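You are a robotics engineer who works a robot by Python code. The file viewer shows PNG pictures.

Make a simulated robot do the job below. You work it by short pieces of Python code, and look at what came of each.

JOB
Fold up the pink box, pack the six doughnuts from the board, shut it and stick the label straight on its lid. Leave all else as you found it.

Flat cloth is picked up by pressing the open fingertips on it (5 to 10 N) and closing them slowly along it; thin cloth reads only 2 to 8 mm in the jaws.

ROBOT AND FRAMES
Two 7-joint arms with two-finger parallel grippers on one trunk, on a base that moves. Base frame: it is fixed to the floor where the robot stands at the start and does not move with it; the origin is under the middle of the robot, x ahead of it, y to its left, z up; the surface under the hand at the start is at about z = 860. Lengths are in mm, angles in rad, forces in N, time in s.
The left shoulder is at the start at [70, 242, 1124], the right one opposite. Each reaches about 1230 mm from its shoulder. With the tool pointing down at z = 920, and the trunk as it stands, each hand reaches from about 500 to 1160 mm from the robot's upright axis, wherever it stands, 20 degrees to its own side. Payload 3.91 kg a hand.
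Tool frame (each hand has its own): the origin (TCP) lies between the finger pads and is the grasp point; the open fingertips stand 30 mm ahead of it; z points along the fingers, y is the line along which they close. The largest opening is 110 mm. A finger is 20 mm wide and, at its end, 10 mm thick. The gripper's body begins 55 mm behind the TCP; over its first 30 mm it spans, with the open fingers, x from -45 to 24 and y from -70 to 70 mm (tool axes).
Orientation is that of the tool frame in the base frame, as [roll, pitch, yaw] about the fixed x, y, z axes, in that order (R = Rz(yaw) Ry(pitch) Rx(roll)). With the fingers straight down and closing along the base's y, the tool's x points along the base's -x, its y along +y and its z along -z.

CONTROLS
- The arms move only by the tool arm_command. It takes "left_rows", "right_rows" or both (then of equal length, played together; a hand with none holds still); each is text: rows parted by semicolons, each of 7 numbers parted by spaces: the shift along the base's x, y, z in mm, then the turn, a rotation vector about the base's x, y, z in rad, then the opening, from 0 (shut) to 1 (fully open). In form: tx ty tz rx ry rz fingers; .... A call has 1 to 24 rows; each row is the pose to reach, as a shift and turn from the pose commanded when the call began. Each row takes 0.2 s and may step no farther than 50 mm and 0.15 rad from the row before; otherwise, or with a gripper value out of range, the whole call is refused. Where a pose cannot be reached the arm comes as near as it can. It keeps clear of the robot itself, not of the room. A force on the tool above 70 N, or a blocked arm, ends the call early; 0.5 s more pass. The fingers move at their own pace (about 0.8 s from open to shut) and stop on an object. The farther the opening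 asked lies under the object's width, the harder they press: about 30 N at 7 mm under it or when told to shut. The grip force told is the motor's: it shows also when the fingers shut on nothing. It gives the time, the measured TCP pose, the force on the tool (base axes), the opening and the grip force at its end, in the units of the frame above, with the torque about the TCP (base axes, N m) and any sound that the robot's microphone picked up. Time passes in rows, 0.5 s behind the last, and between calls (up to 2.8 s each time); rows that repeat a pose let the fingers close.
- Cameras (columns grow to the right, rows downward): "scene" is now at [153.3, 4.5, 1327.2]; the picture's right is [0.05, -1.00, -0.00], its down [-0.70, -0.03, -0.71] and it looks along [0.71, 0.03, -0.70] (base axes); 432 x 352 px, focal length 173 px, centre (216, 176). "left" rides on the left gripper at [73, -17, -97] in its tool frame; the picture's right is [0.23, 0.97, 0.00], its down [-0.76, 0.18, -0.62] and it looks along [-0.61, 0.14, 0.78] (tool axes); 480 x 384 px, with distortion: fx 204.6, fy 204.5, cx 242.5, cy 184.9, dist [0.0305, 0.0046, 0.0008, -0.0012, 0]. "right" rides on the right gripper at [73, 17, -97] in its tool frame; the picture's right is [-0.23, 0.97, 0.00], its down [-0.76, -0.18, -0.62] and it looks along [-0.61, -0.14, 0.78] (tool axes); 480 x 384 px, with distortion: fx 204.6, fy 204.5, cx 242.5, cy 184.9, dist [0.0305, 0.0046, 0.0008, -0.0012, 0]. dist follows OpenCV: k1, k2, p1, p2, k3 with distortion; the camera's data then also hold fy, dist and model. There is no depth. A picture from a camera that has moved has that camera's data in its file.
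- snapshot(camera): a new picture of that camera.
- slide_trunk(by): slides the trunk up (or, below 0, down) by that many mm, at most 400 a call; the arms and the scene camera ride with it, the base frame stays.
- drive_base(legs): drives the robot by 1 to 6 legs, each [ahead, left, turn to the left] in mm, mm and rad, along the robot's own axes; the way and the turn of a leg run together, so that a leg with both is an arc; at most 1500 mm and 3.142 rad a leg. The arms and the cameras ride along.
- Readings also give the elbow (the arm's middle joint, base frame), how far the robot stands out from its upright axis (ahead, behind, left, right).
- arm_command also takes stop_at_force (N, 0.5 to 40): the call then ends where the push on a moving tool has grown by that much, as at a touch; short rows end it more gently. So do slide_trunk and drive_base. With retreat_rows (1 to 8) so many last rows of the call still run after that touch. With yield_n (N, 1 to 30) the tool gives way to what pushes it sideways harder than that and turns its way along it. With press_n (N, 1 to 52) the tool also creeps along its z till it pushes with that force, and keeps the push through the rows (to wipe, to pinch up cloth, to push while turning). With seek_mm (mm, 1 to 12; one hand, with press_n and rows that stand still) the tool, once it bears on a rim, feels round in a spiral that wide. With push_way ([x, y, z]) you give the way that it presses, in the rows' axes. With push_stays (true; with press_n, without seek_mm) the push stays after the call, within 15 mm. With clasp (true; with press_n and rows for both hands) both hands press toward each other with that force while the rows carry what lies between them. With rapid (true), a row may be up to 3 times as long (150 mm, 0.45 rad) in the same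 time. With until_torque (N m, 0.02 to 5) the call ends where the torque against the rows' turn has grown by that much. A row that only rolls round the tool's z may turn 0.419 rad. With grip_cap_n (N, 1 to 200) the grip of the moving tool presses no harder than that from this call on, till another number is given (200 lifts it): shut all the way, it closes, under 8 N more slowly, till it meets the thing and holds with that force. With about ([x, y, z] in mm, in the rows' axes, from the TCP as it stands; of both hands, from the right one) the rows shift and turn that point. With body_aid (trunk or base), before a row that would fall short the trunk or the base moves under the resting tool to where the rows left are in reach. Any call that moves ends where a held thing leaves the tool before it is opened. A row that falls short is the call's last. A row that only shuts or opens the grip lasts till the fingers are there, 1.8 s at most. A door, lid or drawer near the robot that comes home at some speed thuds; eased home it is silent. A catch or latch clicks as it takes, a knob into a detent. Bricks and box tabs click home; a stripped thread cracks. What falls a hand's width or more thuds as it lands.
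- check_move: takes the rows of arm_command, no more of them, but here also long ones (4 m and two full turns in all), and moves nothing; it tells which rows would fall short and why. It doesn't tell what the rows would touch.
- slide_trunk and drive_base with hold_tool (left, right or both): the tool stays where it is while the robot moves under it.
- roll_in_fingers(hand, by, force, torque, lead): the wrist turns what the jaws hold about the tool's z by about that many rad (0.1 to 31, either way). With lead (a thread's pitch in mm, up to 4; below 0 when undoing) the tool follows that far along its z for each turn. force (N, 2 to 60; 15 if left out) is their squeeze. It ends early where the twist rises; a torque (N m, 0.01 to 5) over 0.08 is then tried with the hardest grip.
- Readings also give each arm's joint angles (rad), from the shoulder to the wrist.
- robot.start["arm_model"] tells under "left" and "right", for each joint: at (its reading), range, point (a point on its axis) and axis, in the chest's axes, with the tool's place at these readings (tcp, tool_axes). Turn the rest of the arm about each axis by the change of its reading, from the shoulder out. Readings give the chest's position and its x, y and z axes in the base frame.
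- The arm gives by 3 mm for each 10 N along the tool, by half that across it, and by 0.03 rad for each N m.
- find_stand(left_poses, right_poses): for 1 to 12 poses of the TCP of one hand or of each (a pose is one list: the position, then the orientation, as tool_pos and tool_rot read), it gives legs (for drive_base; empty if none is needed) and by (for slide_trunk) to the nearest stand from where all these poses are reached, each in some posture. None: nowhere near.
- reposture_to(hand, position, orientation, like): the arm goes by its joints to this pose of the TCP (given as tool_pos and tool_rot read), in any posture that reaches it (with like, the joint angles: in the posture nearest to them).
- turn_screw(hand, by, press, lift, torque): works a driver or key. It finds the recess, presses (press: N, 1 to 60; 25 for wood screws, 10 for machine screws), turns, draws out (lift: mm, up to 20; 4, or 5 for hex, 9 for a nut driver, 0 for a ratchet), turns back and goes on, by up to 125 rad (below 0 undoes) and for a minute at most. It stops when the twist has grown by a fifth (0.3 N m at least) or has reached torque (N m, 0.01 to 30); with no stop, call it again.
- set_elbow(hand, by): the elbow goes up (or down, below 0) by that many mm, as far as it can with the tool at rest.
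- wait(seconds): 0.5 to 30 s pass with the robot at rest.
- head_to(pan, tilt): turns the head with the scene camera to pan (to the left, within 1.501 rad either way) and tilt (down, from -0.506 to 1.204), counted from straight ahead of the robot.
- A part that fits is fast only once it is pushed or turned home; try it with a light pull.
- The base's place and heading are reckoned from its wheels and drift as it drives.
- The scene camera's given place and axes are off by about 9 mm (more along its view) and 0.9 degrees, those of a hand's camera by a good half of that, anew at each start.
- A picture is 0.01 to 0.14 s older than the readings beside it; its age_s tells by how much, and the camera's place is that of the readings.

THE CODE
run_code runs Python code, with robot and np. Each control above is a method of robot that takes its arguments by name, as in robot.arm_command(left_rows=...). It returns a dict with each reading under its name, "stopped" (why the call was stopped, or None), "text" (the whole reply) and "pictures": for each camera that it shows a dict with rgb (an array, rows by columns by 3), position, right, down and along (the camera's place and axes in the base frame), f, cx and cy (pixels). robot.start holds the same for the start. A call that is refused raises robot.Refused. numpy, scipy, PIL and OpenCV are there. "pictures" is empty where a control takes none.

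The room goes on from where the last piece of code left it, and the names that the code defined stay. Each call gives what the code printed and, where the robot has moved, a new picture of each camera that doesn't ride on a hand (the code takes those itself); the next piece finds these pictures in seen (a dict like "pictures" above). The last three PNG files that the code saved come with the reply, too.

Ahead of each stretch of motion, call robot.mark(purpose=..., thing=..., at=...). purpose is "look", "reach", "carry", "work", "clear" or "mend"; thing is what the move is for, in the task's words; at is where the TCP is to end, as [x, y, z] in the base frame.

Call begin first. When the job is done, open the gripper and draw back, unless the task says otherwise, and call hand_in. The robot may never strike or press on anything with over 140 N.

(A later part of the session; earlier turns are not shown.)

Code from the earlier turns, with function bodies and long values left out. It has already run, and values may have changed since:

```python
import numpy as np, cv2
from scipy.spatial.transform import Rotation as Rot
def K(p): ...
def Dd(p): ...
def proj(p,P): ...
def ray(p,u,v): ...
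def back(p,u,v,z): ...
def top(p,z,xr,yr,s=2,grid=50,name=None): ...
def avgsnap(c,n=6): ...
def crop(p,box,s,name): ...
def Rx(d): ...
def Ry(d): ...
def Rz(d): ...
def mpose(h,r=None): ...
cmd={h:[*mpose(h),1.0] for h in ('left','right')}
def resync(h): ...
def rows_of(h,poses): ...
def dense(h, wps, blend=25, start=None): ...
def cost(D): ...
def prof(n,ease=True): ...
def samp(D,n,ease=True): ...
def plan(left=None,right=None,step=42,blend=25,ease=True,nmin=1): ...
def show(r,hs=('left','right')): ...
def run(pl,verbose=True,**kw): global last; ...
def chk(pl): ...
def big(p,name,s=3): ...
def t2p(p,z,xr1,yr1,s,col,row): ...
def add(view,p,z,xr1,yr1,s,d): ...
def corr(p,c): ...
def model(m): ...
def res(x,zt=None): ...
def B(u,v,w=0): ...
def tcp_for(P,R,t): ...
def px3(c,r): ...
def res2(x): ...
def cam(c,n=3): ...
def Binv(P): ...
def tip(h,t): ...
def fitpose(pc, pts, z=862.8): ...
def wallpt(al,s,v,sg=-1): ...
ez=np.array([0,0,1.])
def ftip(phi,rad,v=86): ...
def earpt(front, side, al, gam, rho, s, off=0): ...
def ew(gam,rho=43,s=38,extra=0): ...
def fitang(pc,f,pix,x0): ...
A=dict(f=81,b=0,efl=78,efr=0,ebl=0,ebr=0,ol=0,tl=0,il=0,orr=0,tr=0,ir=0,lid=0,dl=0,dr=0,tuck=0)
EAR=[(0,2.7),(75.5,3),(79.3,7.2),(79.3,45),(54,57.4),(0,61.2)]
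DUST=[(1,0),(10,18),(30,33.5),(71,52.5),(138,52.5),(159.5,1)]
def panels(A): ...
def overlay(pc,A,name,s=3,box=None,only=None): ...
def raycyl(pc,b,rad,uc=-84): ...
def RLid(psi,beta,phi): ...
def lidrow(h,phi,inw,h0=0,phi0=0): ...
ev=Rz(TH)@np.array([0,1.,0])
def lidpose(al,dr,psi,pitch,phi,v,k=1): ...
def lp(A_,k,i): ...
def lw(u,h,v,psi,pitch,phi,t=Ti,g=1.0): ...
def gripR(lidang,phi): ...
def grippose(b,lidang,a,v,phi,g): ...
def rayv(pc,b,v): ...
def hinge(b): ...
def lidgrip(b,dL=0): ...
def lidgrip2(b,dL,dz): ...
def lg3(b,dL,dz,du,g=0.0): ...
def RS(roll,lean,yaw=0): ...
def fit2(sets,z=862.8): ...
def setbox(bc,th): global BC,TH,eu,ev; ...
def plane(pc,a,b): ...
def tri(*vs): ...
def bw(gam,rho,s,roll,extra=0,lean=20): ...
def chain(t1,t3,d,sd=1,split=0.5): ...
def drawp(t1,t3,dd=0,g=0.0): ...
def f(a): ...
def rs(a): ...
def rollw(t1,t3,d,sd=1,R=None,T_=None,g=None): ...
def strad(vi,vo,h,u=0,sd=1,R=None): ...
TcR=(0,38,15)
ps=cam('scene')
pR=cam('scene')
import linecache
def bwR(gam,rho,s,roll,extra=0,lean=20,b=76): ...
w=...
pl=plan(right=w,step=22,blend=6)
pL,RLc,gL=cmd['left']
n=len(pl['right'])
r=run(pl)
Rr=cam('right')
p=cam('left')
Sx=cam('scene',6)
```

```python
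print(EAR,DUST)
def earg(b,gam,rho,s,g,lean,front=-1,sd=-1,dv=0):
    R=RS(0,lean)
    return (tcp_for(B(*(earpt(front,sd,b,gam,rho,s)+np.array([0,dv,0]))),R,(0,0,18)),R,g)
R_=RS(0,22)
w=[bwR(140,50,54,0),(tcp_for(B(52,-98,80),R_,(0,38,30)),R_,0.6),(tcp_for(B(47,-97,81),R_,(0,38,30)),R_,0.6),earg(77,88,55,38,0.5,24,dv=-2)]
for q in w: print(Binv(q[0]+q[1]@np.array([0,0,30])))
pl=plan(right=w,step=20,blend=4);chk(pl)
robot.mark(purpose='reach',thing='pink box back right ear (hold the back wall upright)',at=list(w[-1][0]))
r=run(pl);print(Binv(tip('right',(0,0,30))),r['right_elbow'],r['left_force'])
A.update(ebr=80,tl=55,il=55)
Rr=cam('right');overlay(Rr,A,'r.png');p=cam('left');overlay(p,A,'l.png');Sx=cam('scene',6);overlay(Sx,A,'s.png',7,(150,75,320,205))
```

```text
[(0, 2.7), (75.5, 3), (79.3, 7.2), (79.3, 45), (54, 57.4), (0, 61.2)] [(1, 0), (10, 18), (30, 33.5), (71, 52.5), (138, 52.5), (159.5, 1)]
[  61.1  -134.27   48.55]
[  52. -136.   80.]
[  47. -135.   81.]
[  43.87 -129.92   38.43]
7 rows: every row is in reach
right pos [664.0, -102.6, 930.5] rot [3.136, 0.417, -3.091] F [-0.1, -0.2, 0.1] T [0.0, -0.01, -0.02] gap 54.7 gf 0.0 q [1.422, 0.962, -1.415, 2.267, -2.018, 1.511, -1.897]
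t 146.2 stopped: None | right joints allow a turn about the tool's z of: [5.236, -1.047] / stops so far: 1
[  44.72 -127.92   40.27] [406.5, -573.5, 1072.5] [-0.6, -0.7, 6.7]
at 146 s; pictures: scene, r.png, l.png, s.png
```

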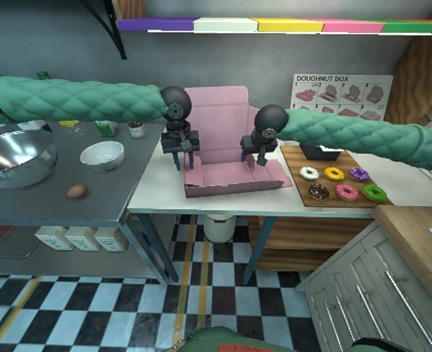

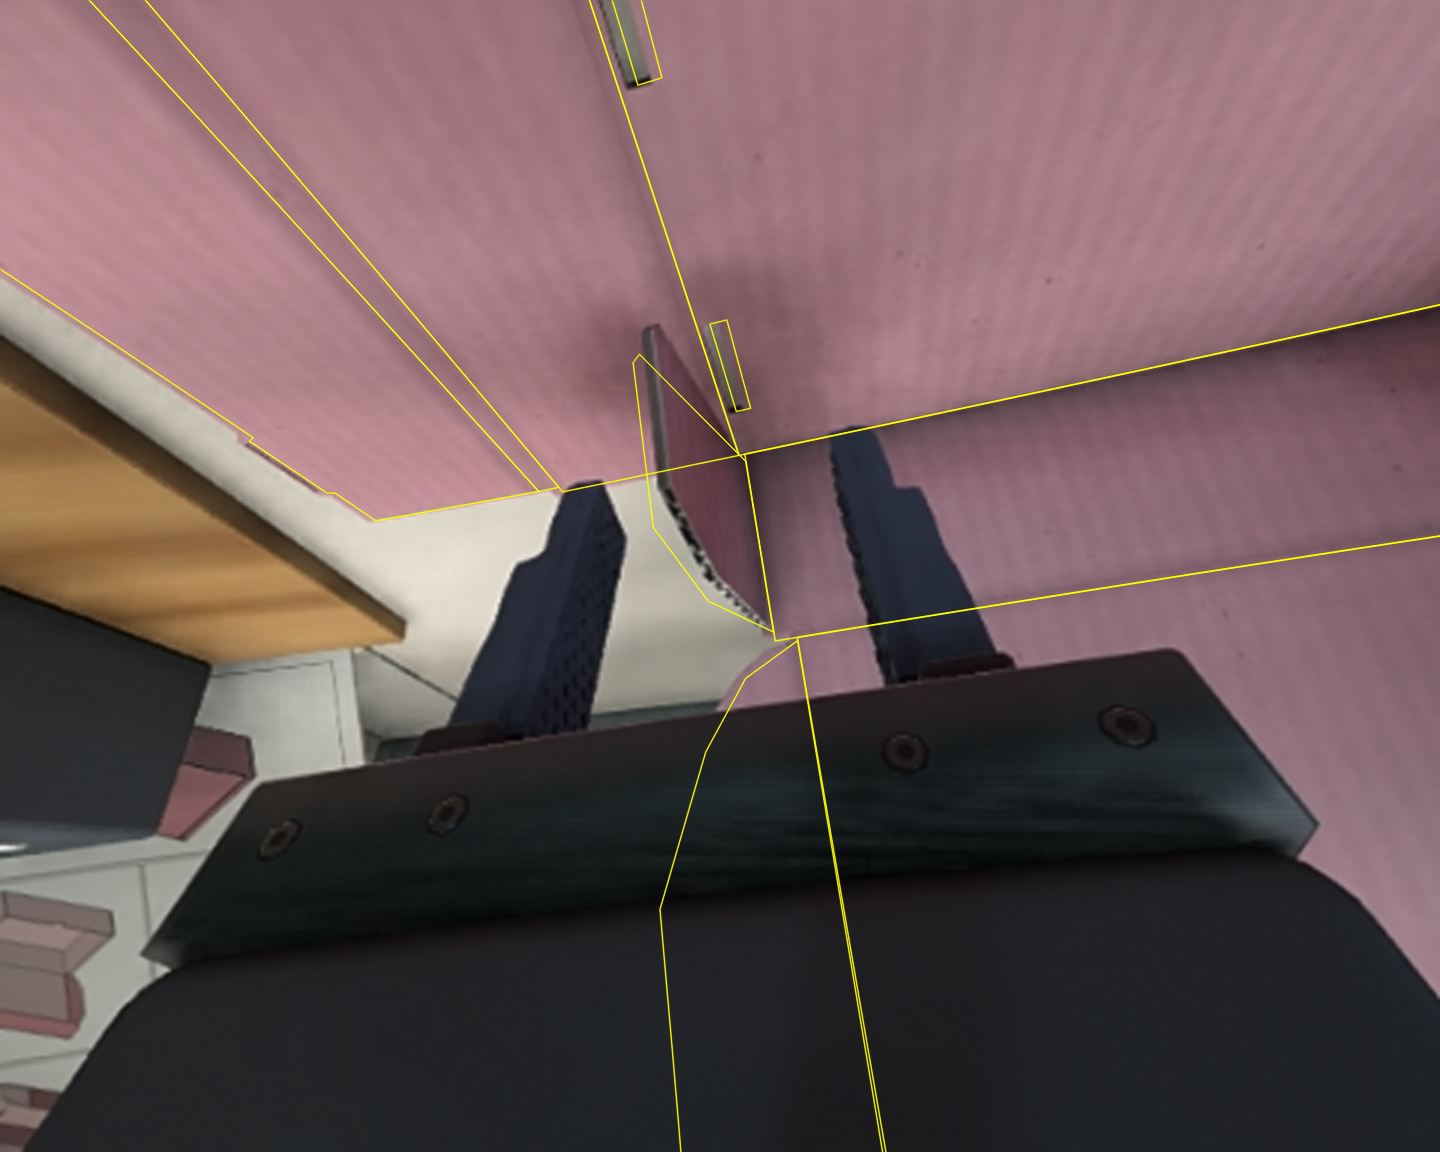

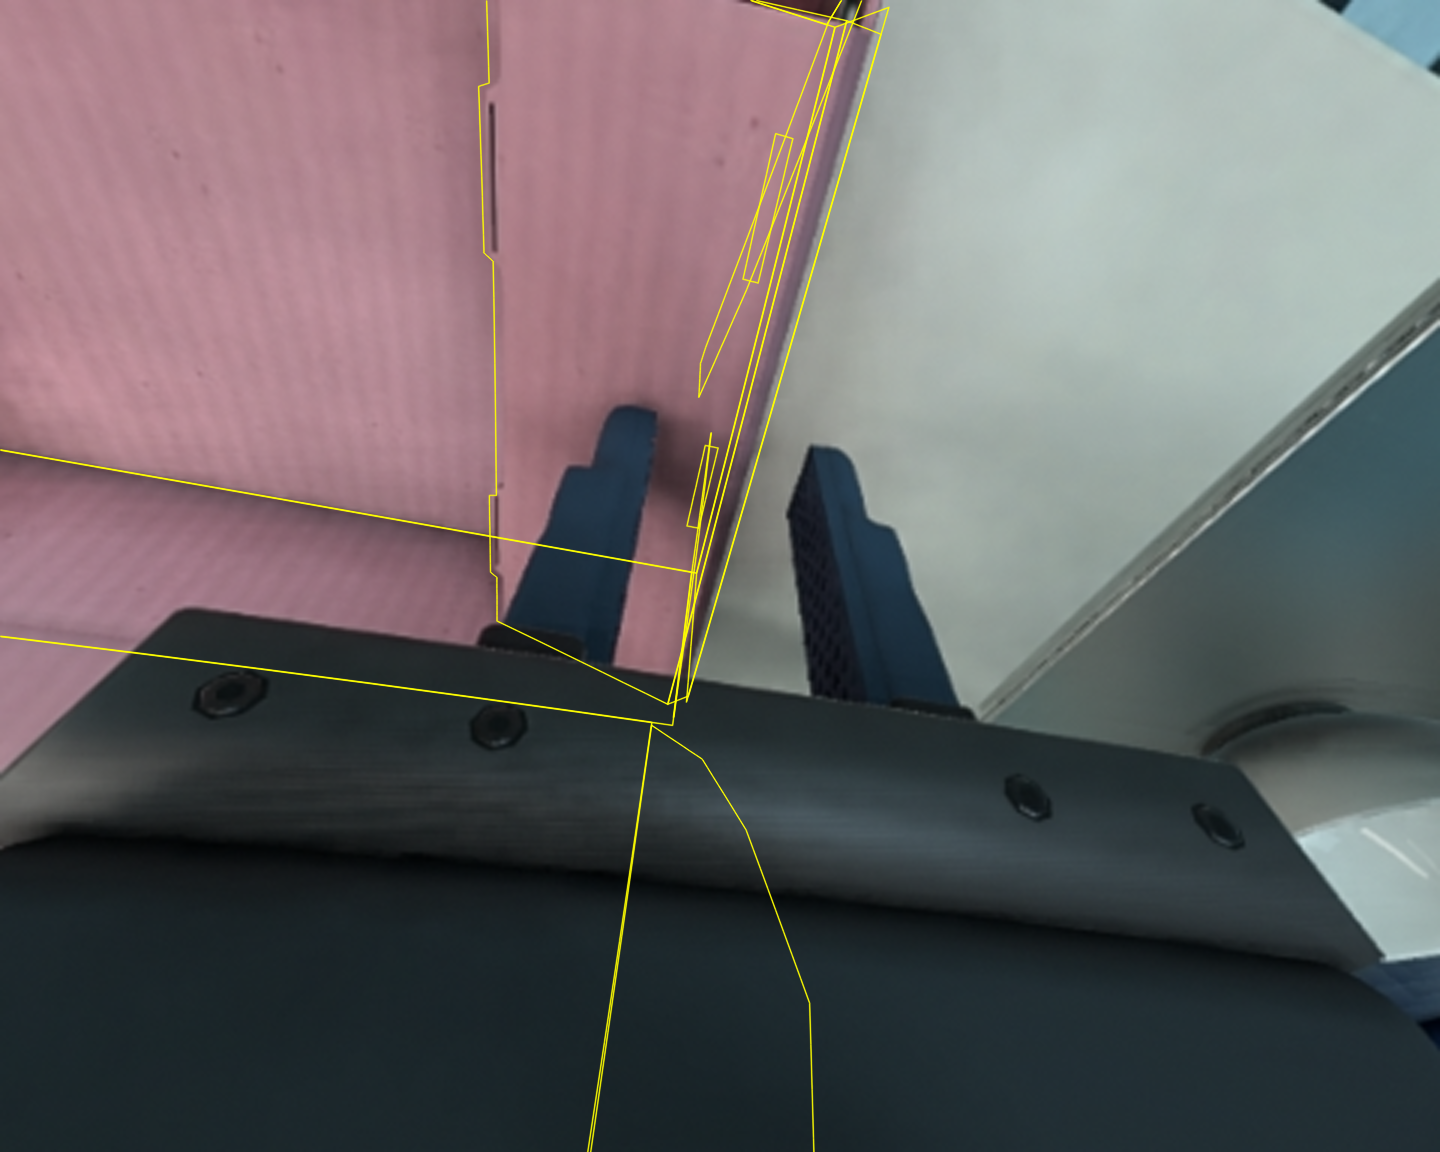

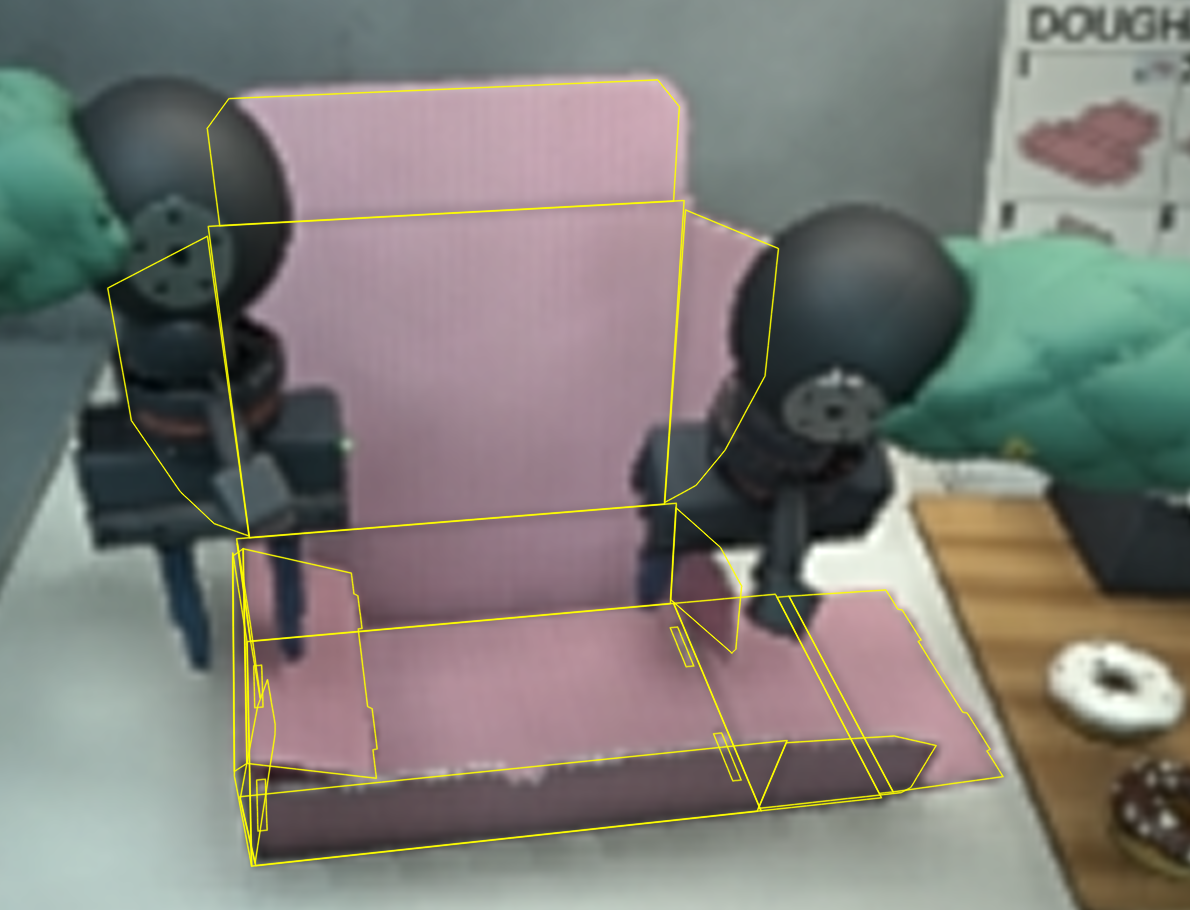

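```python
x,e=fitang(Rr,lambda a:[earpt(-1,-1,a[0],a[1],79.3,7.2)+[0,-1.5,0],earpt(-1,-1,a[0],a[1],79.3,45)+[0,-1.5,0]],[(657,330),(668,488)],[78,84]);print(x,e)
b0=float(np.clip(x[0],77,83))
p0,R0_,g=cmd['right']
ps=[(p0+ev*a,R0_,gg) for a,gg in ((0,0.3),(0.3,0.12),(0.5,0.0),(0.5,0.0))]
c=B(84,0,0)
for d in np.linspace(0,90-b0,6)[1:]:
    Q=Rot.from_rotvec(-np.radians(d)*ev).as_matrix()
    ps.append((c+Q@(p0+ev*0.5-c),Q@R0_,0.0))
print([Binv(q[0]).round(1).tolist() for q in ps])
robot.mark(purpose='work',thing='pink box back wall (hold upright by its ear)',at=list(ps[-1][0]))
r=run({'right':ps});print(Binv(tip('right',(0,0,30))),r['right_elbow'],r['left_force'],Binv(mpose('left')[0]))
A.update(ebr=90,b=89)
Rr=cam('right');overlay(Rr,A,'r.png');p=cam('left');overlay(p,A,'l.png');Sx=cam('scene',6);overlay(Sx,A,'s.png',7,(150,75,320,205))
```

```text
[80.21 85.3 ] 1.2521511935450462
[[31.7, -129.9, 65.8], [31.7, -129.6, 65.8], [31.7, -129.4, 65.8], [31.7, -129.4, 65.8], [29.4, -129.4, 64.0], [27.3, -129.4, 62.1], [25.2, -129.4, 60.1], [23.2, -129.4, 58.1], [21.2, -129.4, 56.0]]
right pos [652.7, -101.2, 920.7] rot [-3.139, 0.588, -3.091] F [0.9, -0.9, 0.1] T [0.07, 0.01, -0.05] gap 2.2 gf 30.4 q [1.382, 0.986, -1.44, 2.347, -2.241, 1.473, -1.822]
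t 148.8 stopped: None | right joints allow a turn about the tool's z of: [5.411, -1.222] / stops so far: 1
[  37.99 -126.2    32.94] [395.7, -584.4, 1061.3] [0.2, -0.6, 4.7] [  1.18 121.52  90.2 ]
at 149 s; pictures: scene, r.png, l.png, s.png
```

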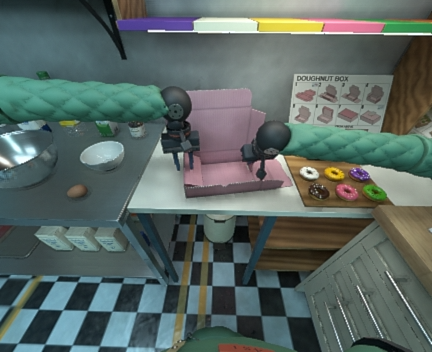

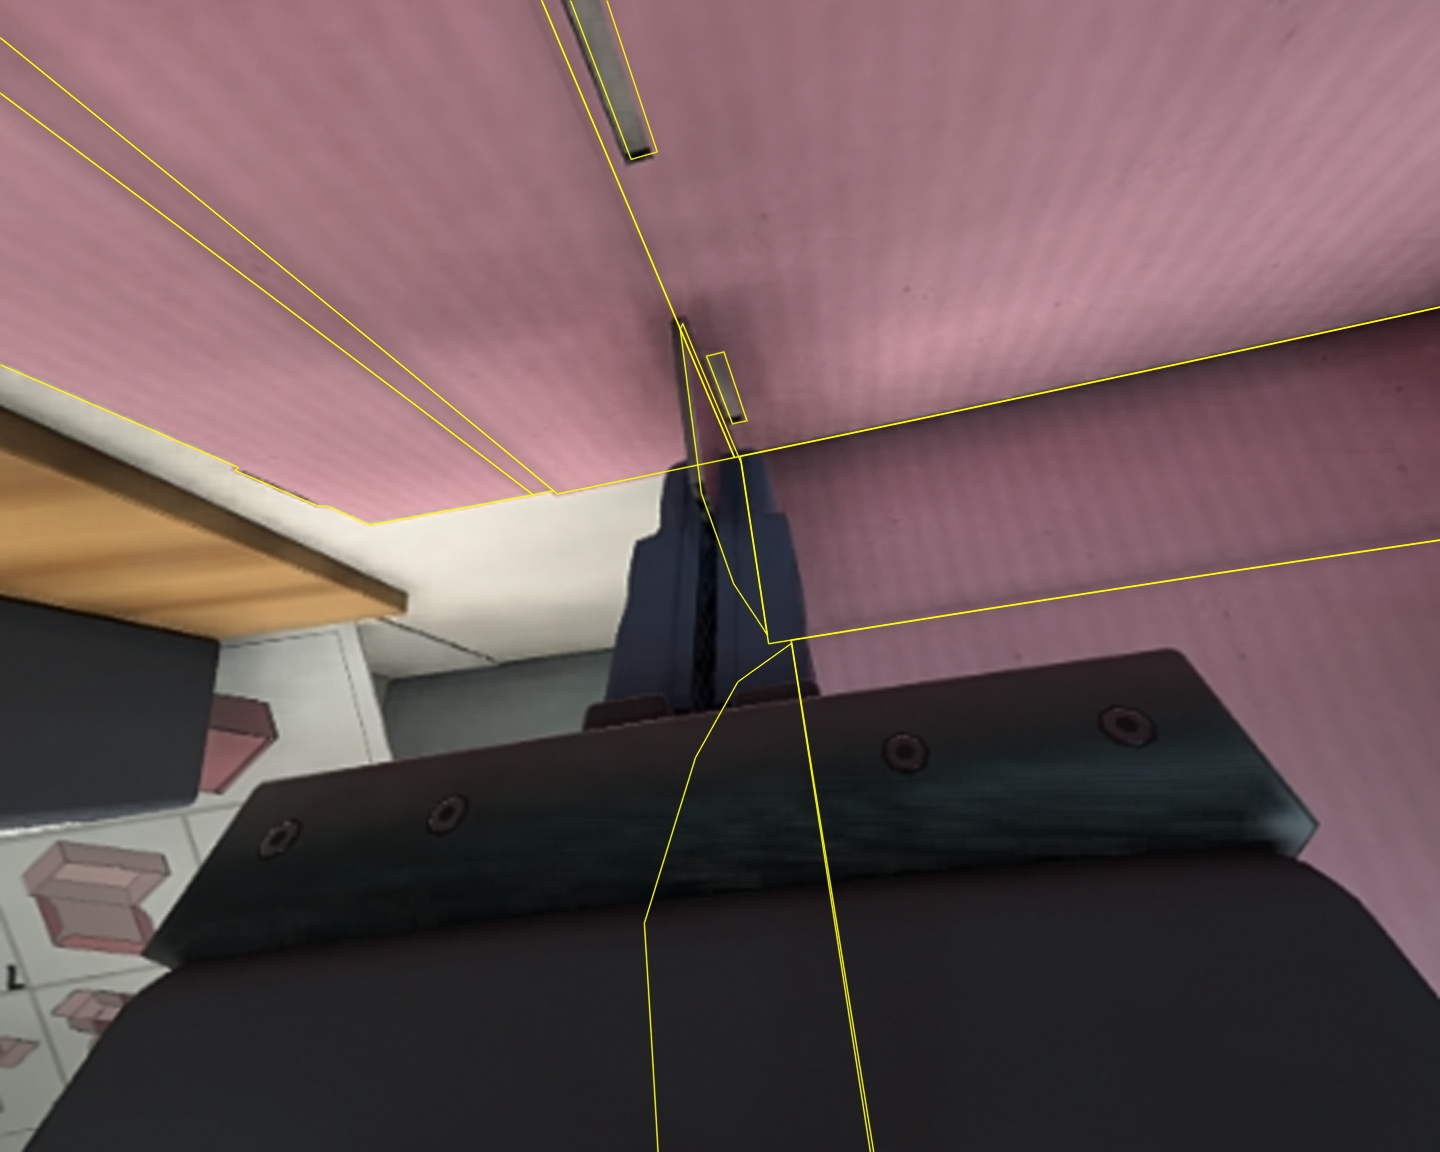

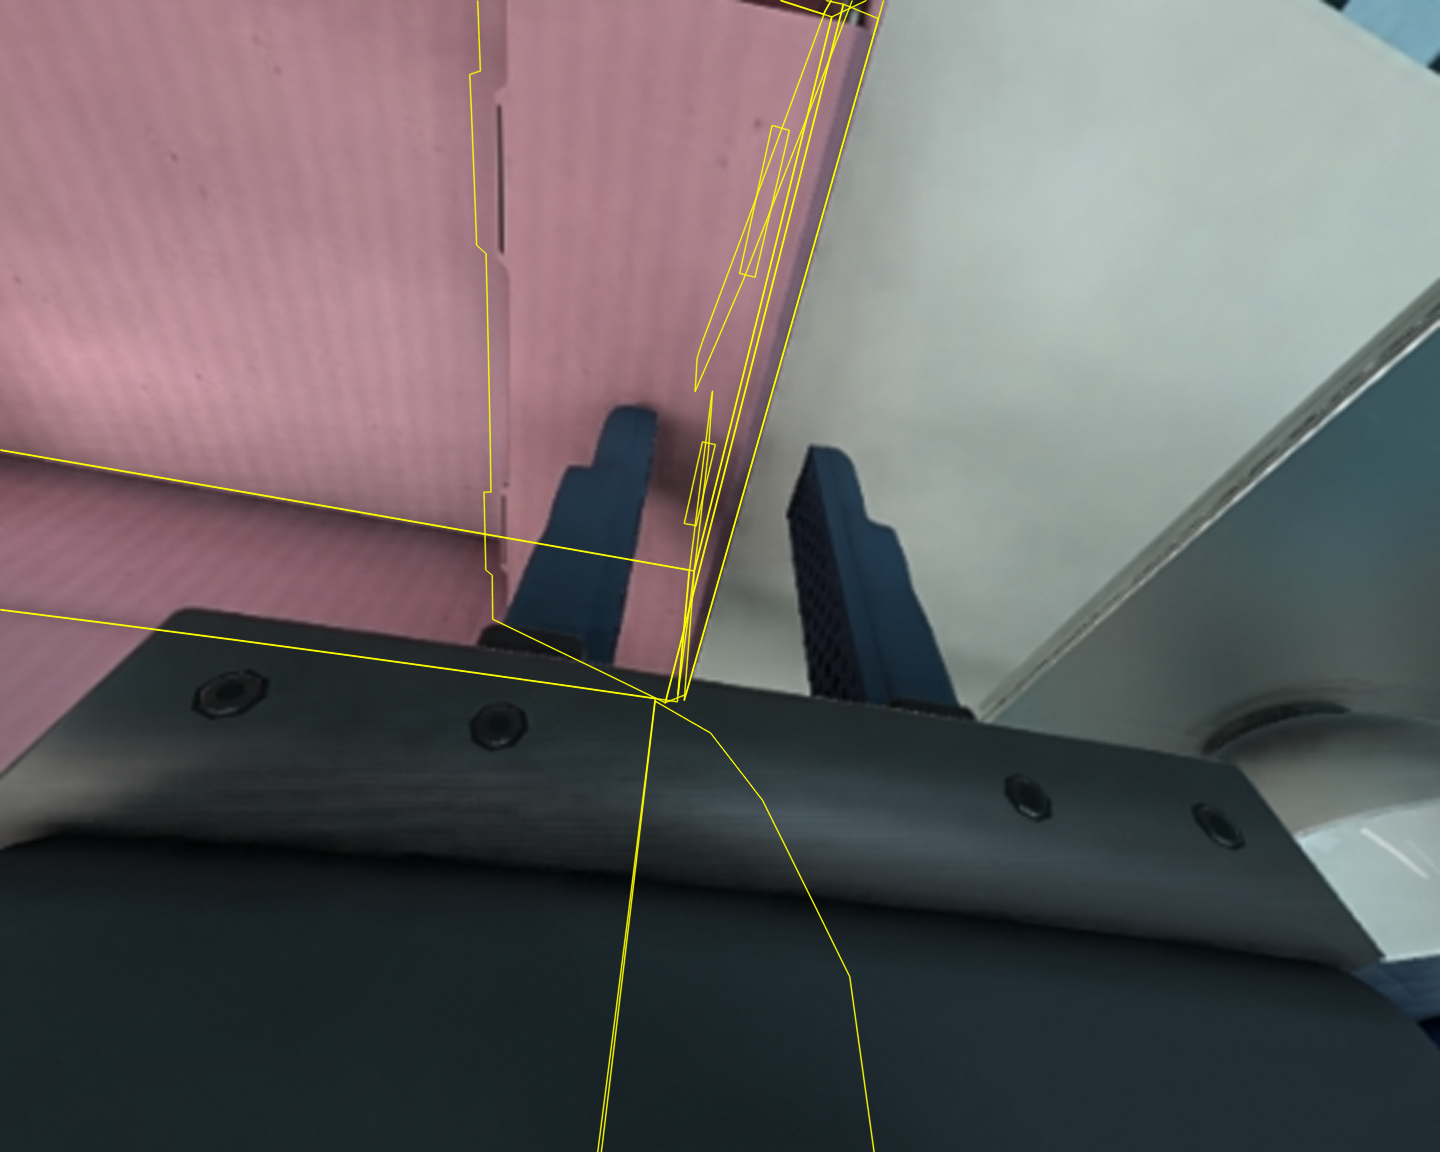

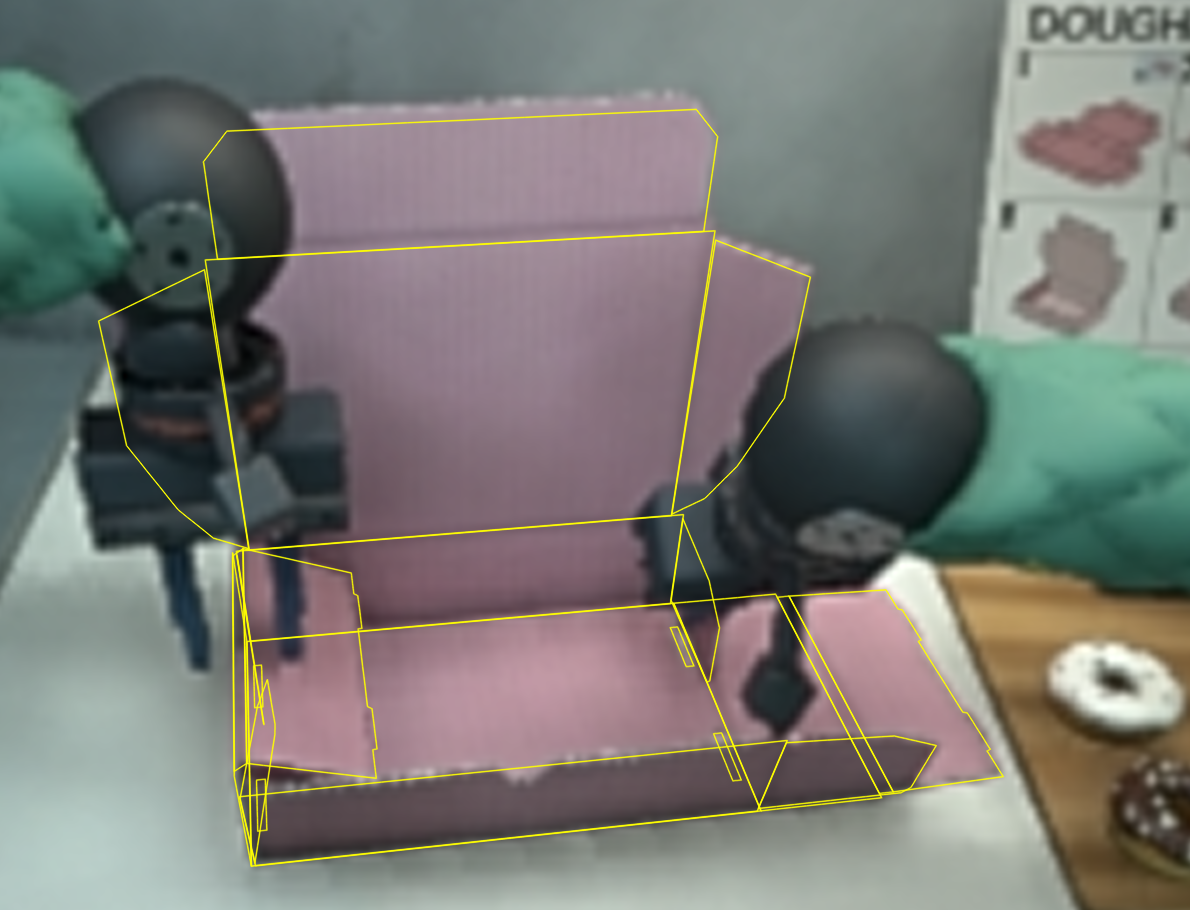

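```python
ps=[strad(*a) for a in [(104,137,54),(104,134,48),(104.5,132,42),(107,131.5,36),(110,131,31),(113,131,27),(116,131,24)]]
robot.mark(purpose='work',thing='pink box left inner wall (roll down)',at=list(ps[-1][0]))
r=run({'left':ps},stop_at_force=20);print(Binv(mpose('left')[0]),r['right_force'],r['right_gripper_force'])
p=cam('left');A.update(ol=90,tl=85,il=85,efl=92,ebl=92,b=87,f=86);overlay(p,A,'l.png');Sx=cam('scene',6);overlay(Sx,A,'s.png',7,(150,75,320,205))
```

```text
left pos [619.7, 140.1, 945.7] rot [-3.132, 0.004, -3.094] F [0.6, 1.3, -0.8] T [-0.08, 0.04, 0.0] gap 25.9 gf 5.7 q [1.752, 0.654, -1.723, 2.126, 1.66, -1.449, 1.504]
t 150.3 stopped: stopped in row 4 (left hand): the force on the tool changed by as much as was asked; the commanded pose now lies on the row's line, as far along as the tool got | left joints allow a turn about the tool's z of: [4.363, -1.745] / stops so far: 1 / stopped in row 4 (left hand): the force on the tool changed by as much as was asked; the commanded pose now lies on the row's line, as far along as the tool got
[  0.62 116.54  82.9 ] [1.0, -0.8, 1.3] 29.7
at 150 s; pictures: scene, l.png, s.png
```

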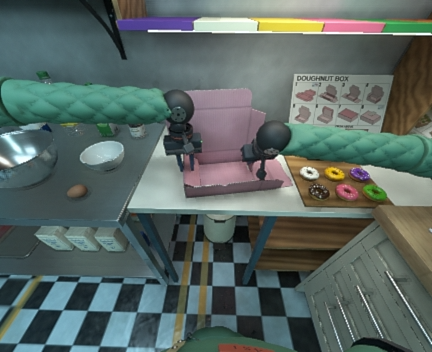

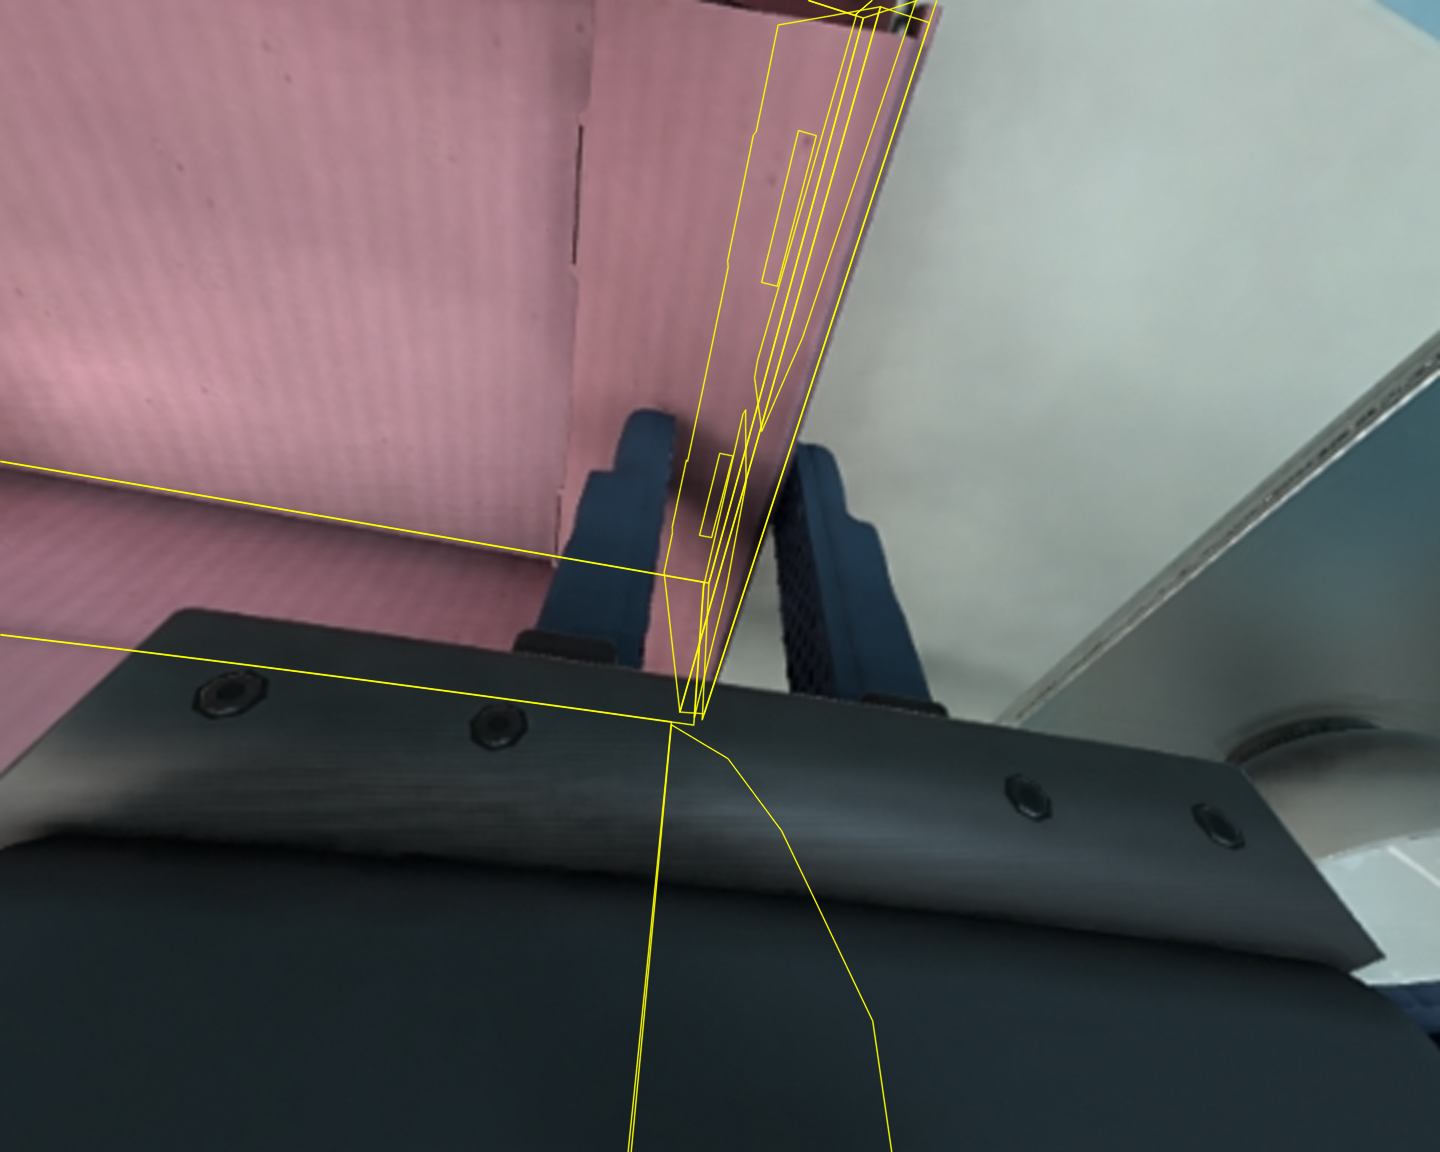

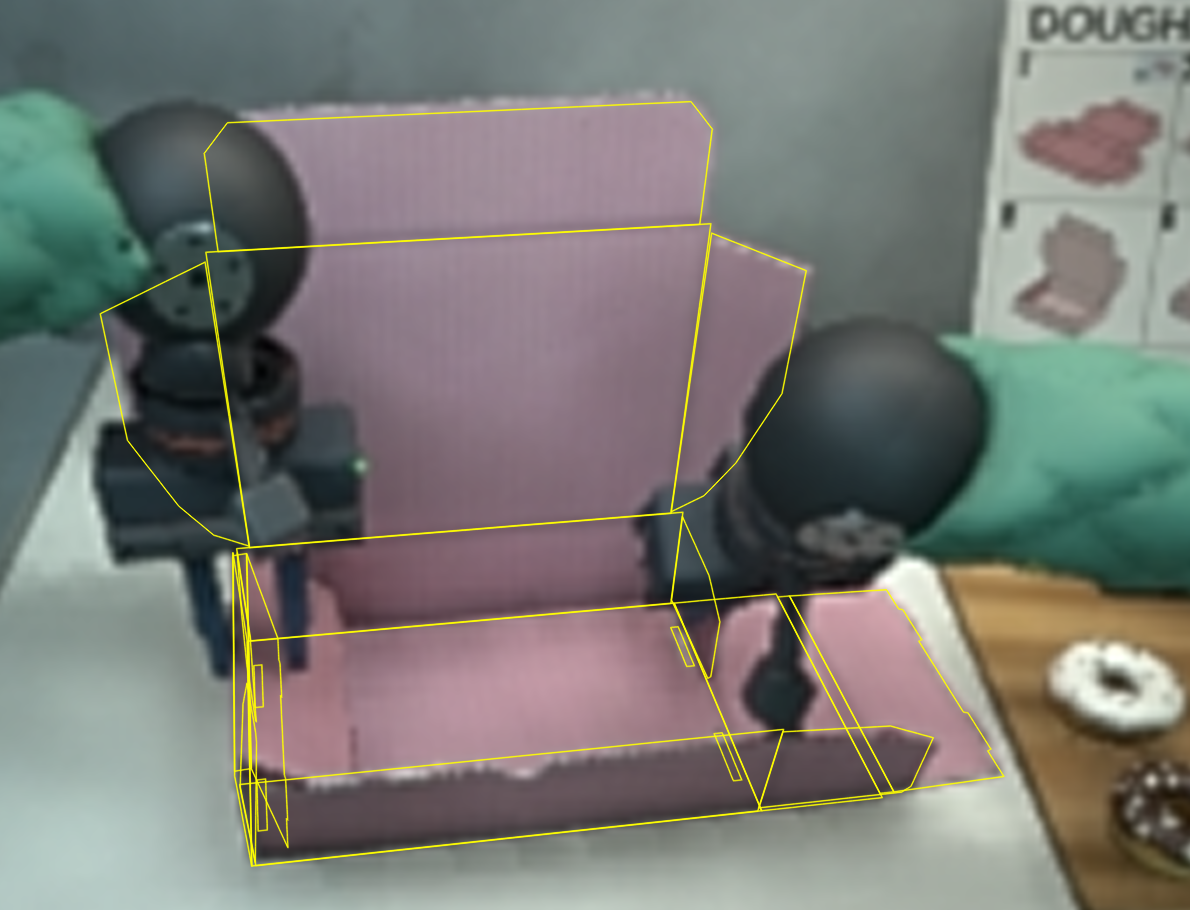

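```python
def tabpt(a,u):
    q=chain(a[0],a[1],62.5,1,0.55);return np.array([u,q[1],q[2]+1])
x,e=fitang(p,lambda a:[tabpt(a,-59),tabpt(a,-31),tabpt(a,31),tabpt(a,59)],[(580,125),(574,265),(558,492),(555,565)],[90,222]);print(x,e,tabpt(x,0))
resync('left')
ps=[strad(*a) for a in [(100,131.5,50),(95,131.5,44),(90,131.5,37.5),(92,131.5,32),(97,131.5,28),(103,131.5,25),(109,131.5,23),(114,131.5,22),(117,131.5,22)]]
robot.mark(purpose='work',thing='pink box left inner wall (roll down)',at=list(ps[-1][0]))
r=run({'left':ps},stop_at_force=30);print(Binv(mpose('left')[0]),r['right_force'],r['right_gripper_force'])
p=cam('left');overlay(p,A,'l.png');Sx=cam('scene',6);overlay(Sx,A,'s.png',7,(150,75,320,205))
```

```text
[ 82.03 209.73] 7.892011070824601 [ 0.   75.96 35.88]
left pos [619.2, 141.7, 923.0] rot [-3.122, -0.004, -3.093] F [-0.9, 2.3, 0.8] T [-0.18, -0.06, -0.07] gap 25.4 gf 21.3 q [1.717, 0.658, -1.73, 2.128, 1.63, -1.431, 1.503]
t 153.0 stopped: stopped in row 9 (left hand): the force on the tool changed by as much as was asked; the commanded pose now lies on the row's line, as far along as the tool got | left joints allow a turn about the tool's z of: [4.363, -1.571] / stops so far: 1 / stopped in row 9 (left hand): the force on the tool changed by as much as was asked; the commanded pose now lies on the row's line, as far along as the tool got
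[  0.21 118.17  60.2 ] [0.8, -1.1, 2.5] 30.0
at 154 s; pictures: scene, l.png, s.png
```

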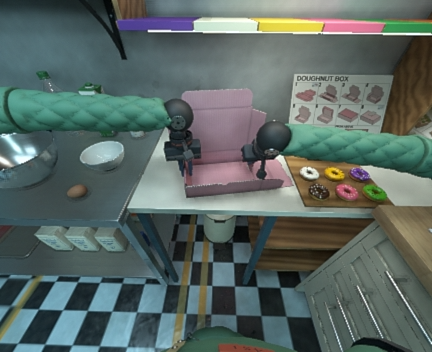

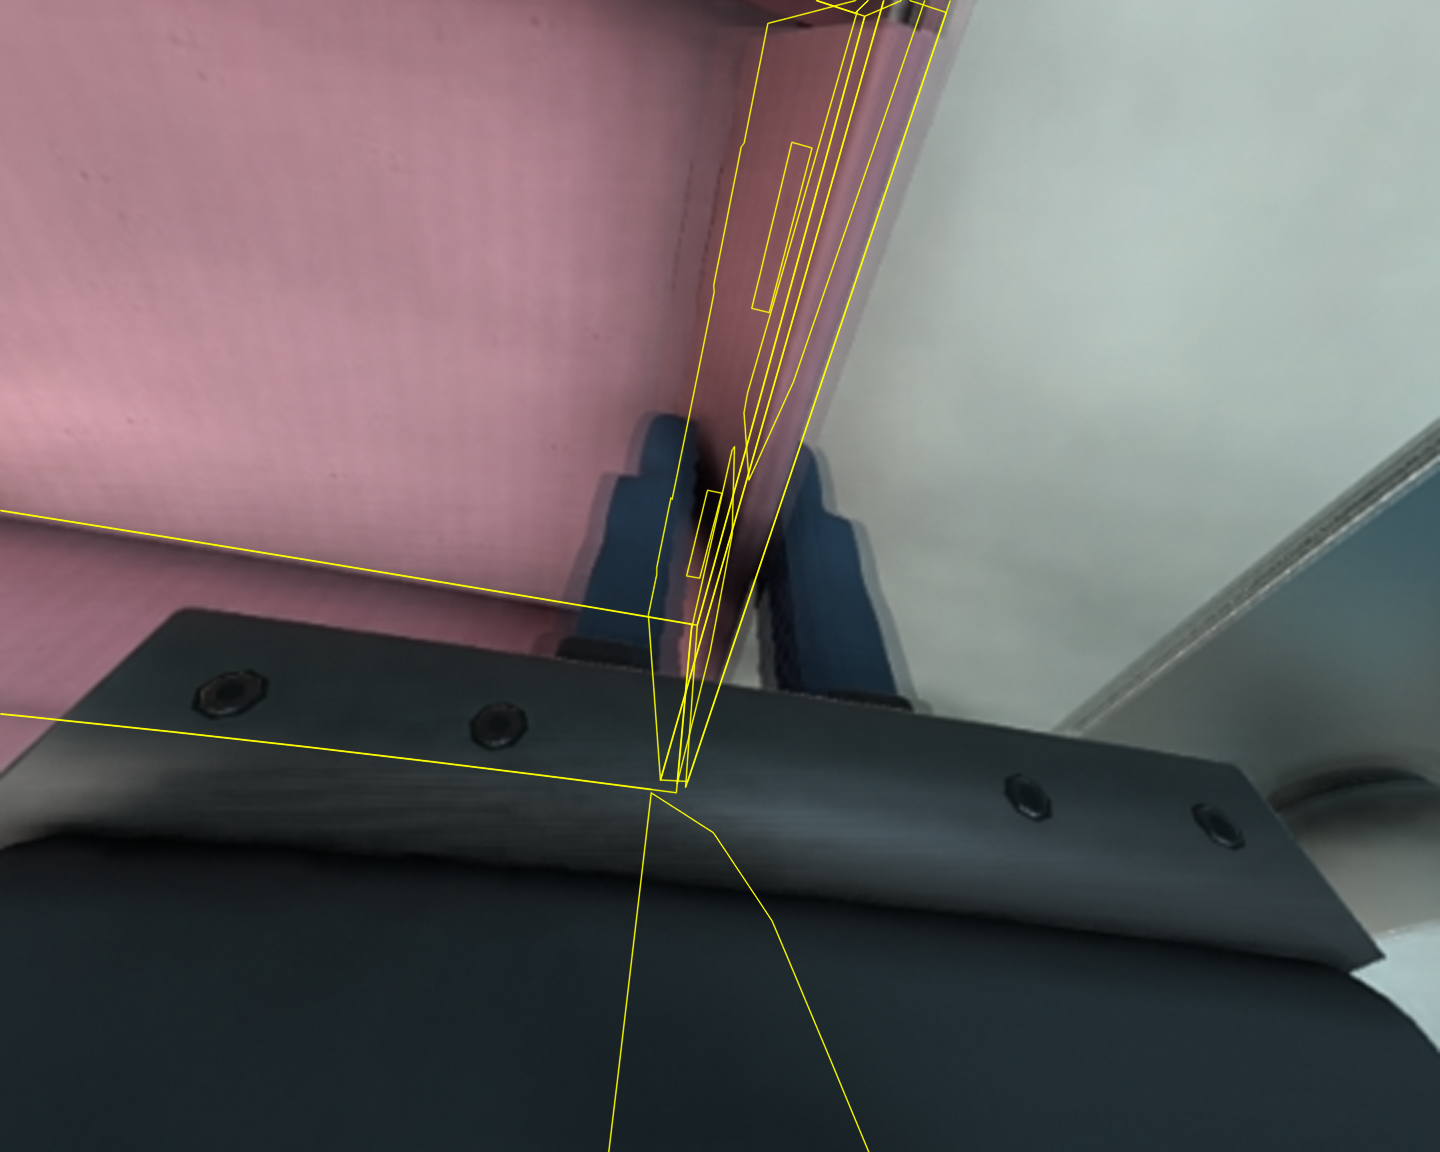

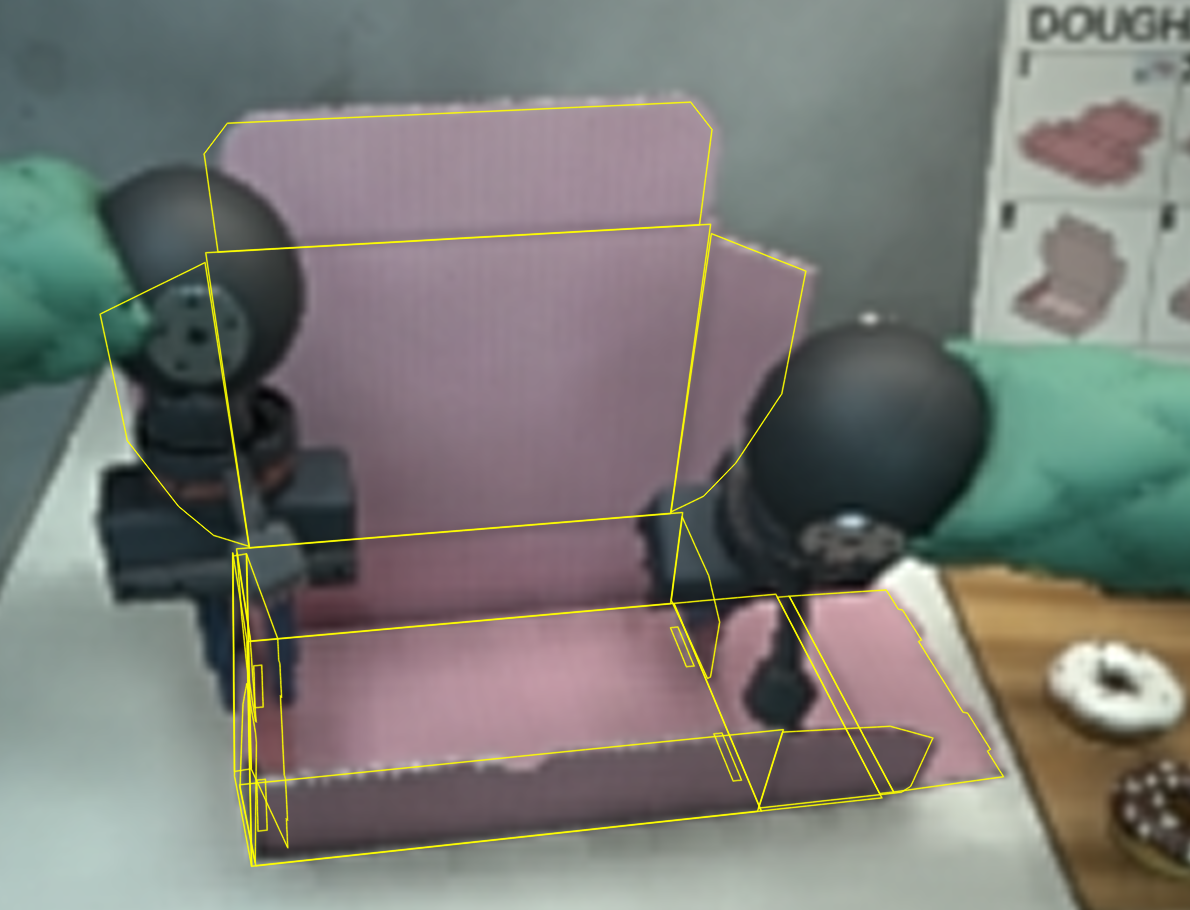

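```python
r=robot.snapshot(camera='left');print(r['text'][:600])
r=robot.wait(seconds=0.5);last=r;show(r)
print(Binv(mpose('left')[0]))
p=cam('left',5);overlay(p,A,'l.png',only=['floor','slot11','slot1-1','f']);crop(p,(200,0,340,240),6,'c.png')
Sx=cam('scene',8);crop(Sx,(165,135,235,205),14,'s.png')
```

```text
taken
left pos [618.8, 142.8, 922.5] rot [-3.131, -0.007, -3.089] F [-3.0, 6.1, -1.0] T [0.15, 0.02, 0.02] gap 15.8 gf 6.2 q [1.717, 0.656, -1.731, 2.126, 1.632, -1.438, 1.506]
right pos [653.1, -101.0, 920.4] rot [-3.14, 0.593, -3.094] F [2.5, -6.0, 1.5] T [-0.05, -0.12, -0.32] gap 2.2 gf 29.9 q [1.381, 0.99, -1.44, 2.351, -2.246, 1.471, -1.82]
t 154.6 stopped: None | stops so far: 1
[ -0.14 119.29  59.7 ]
at 155 s; pictures: scene, l.png, c.png, s.png
```

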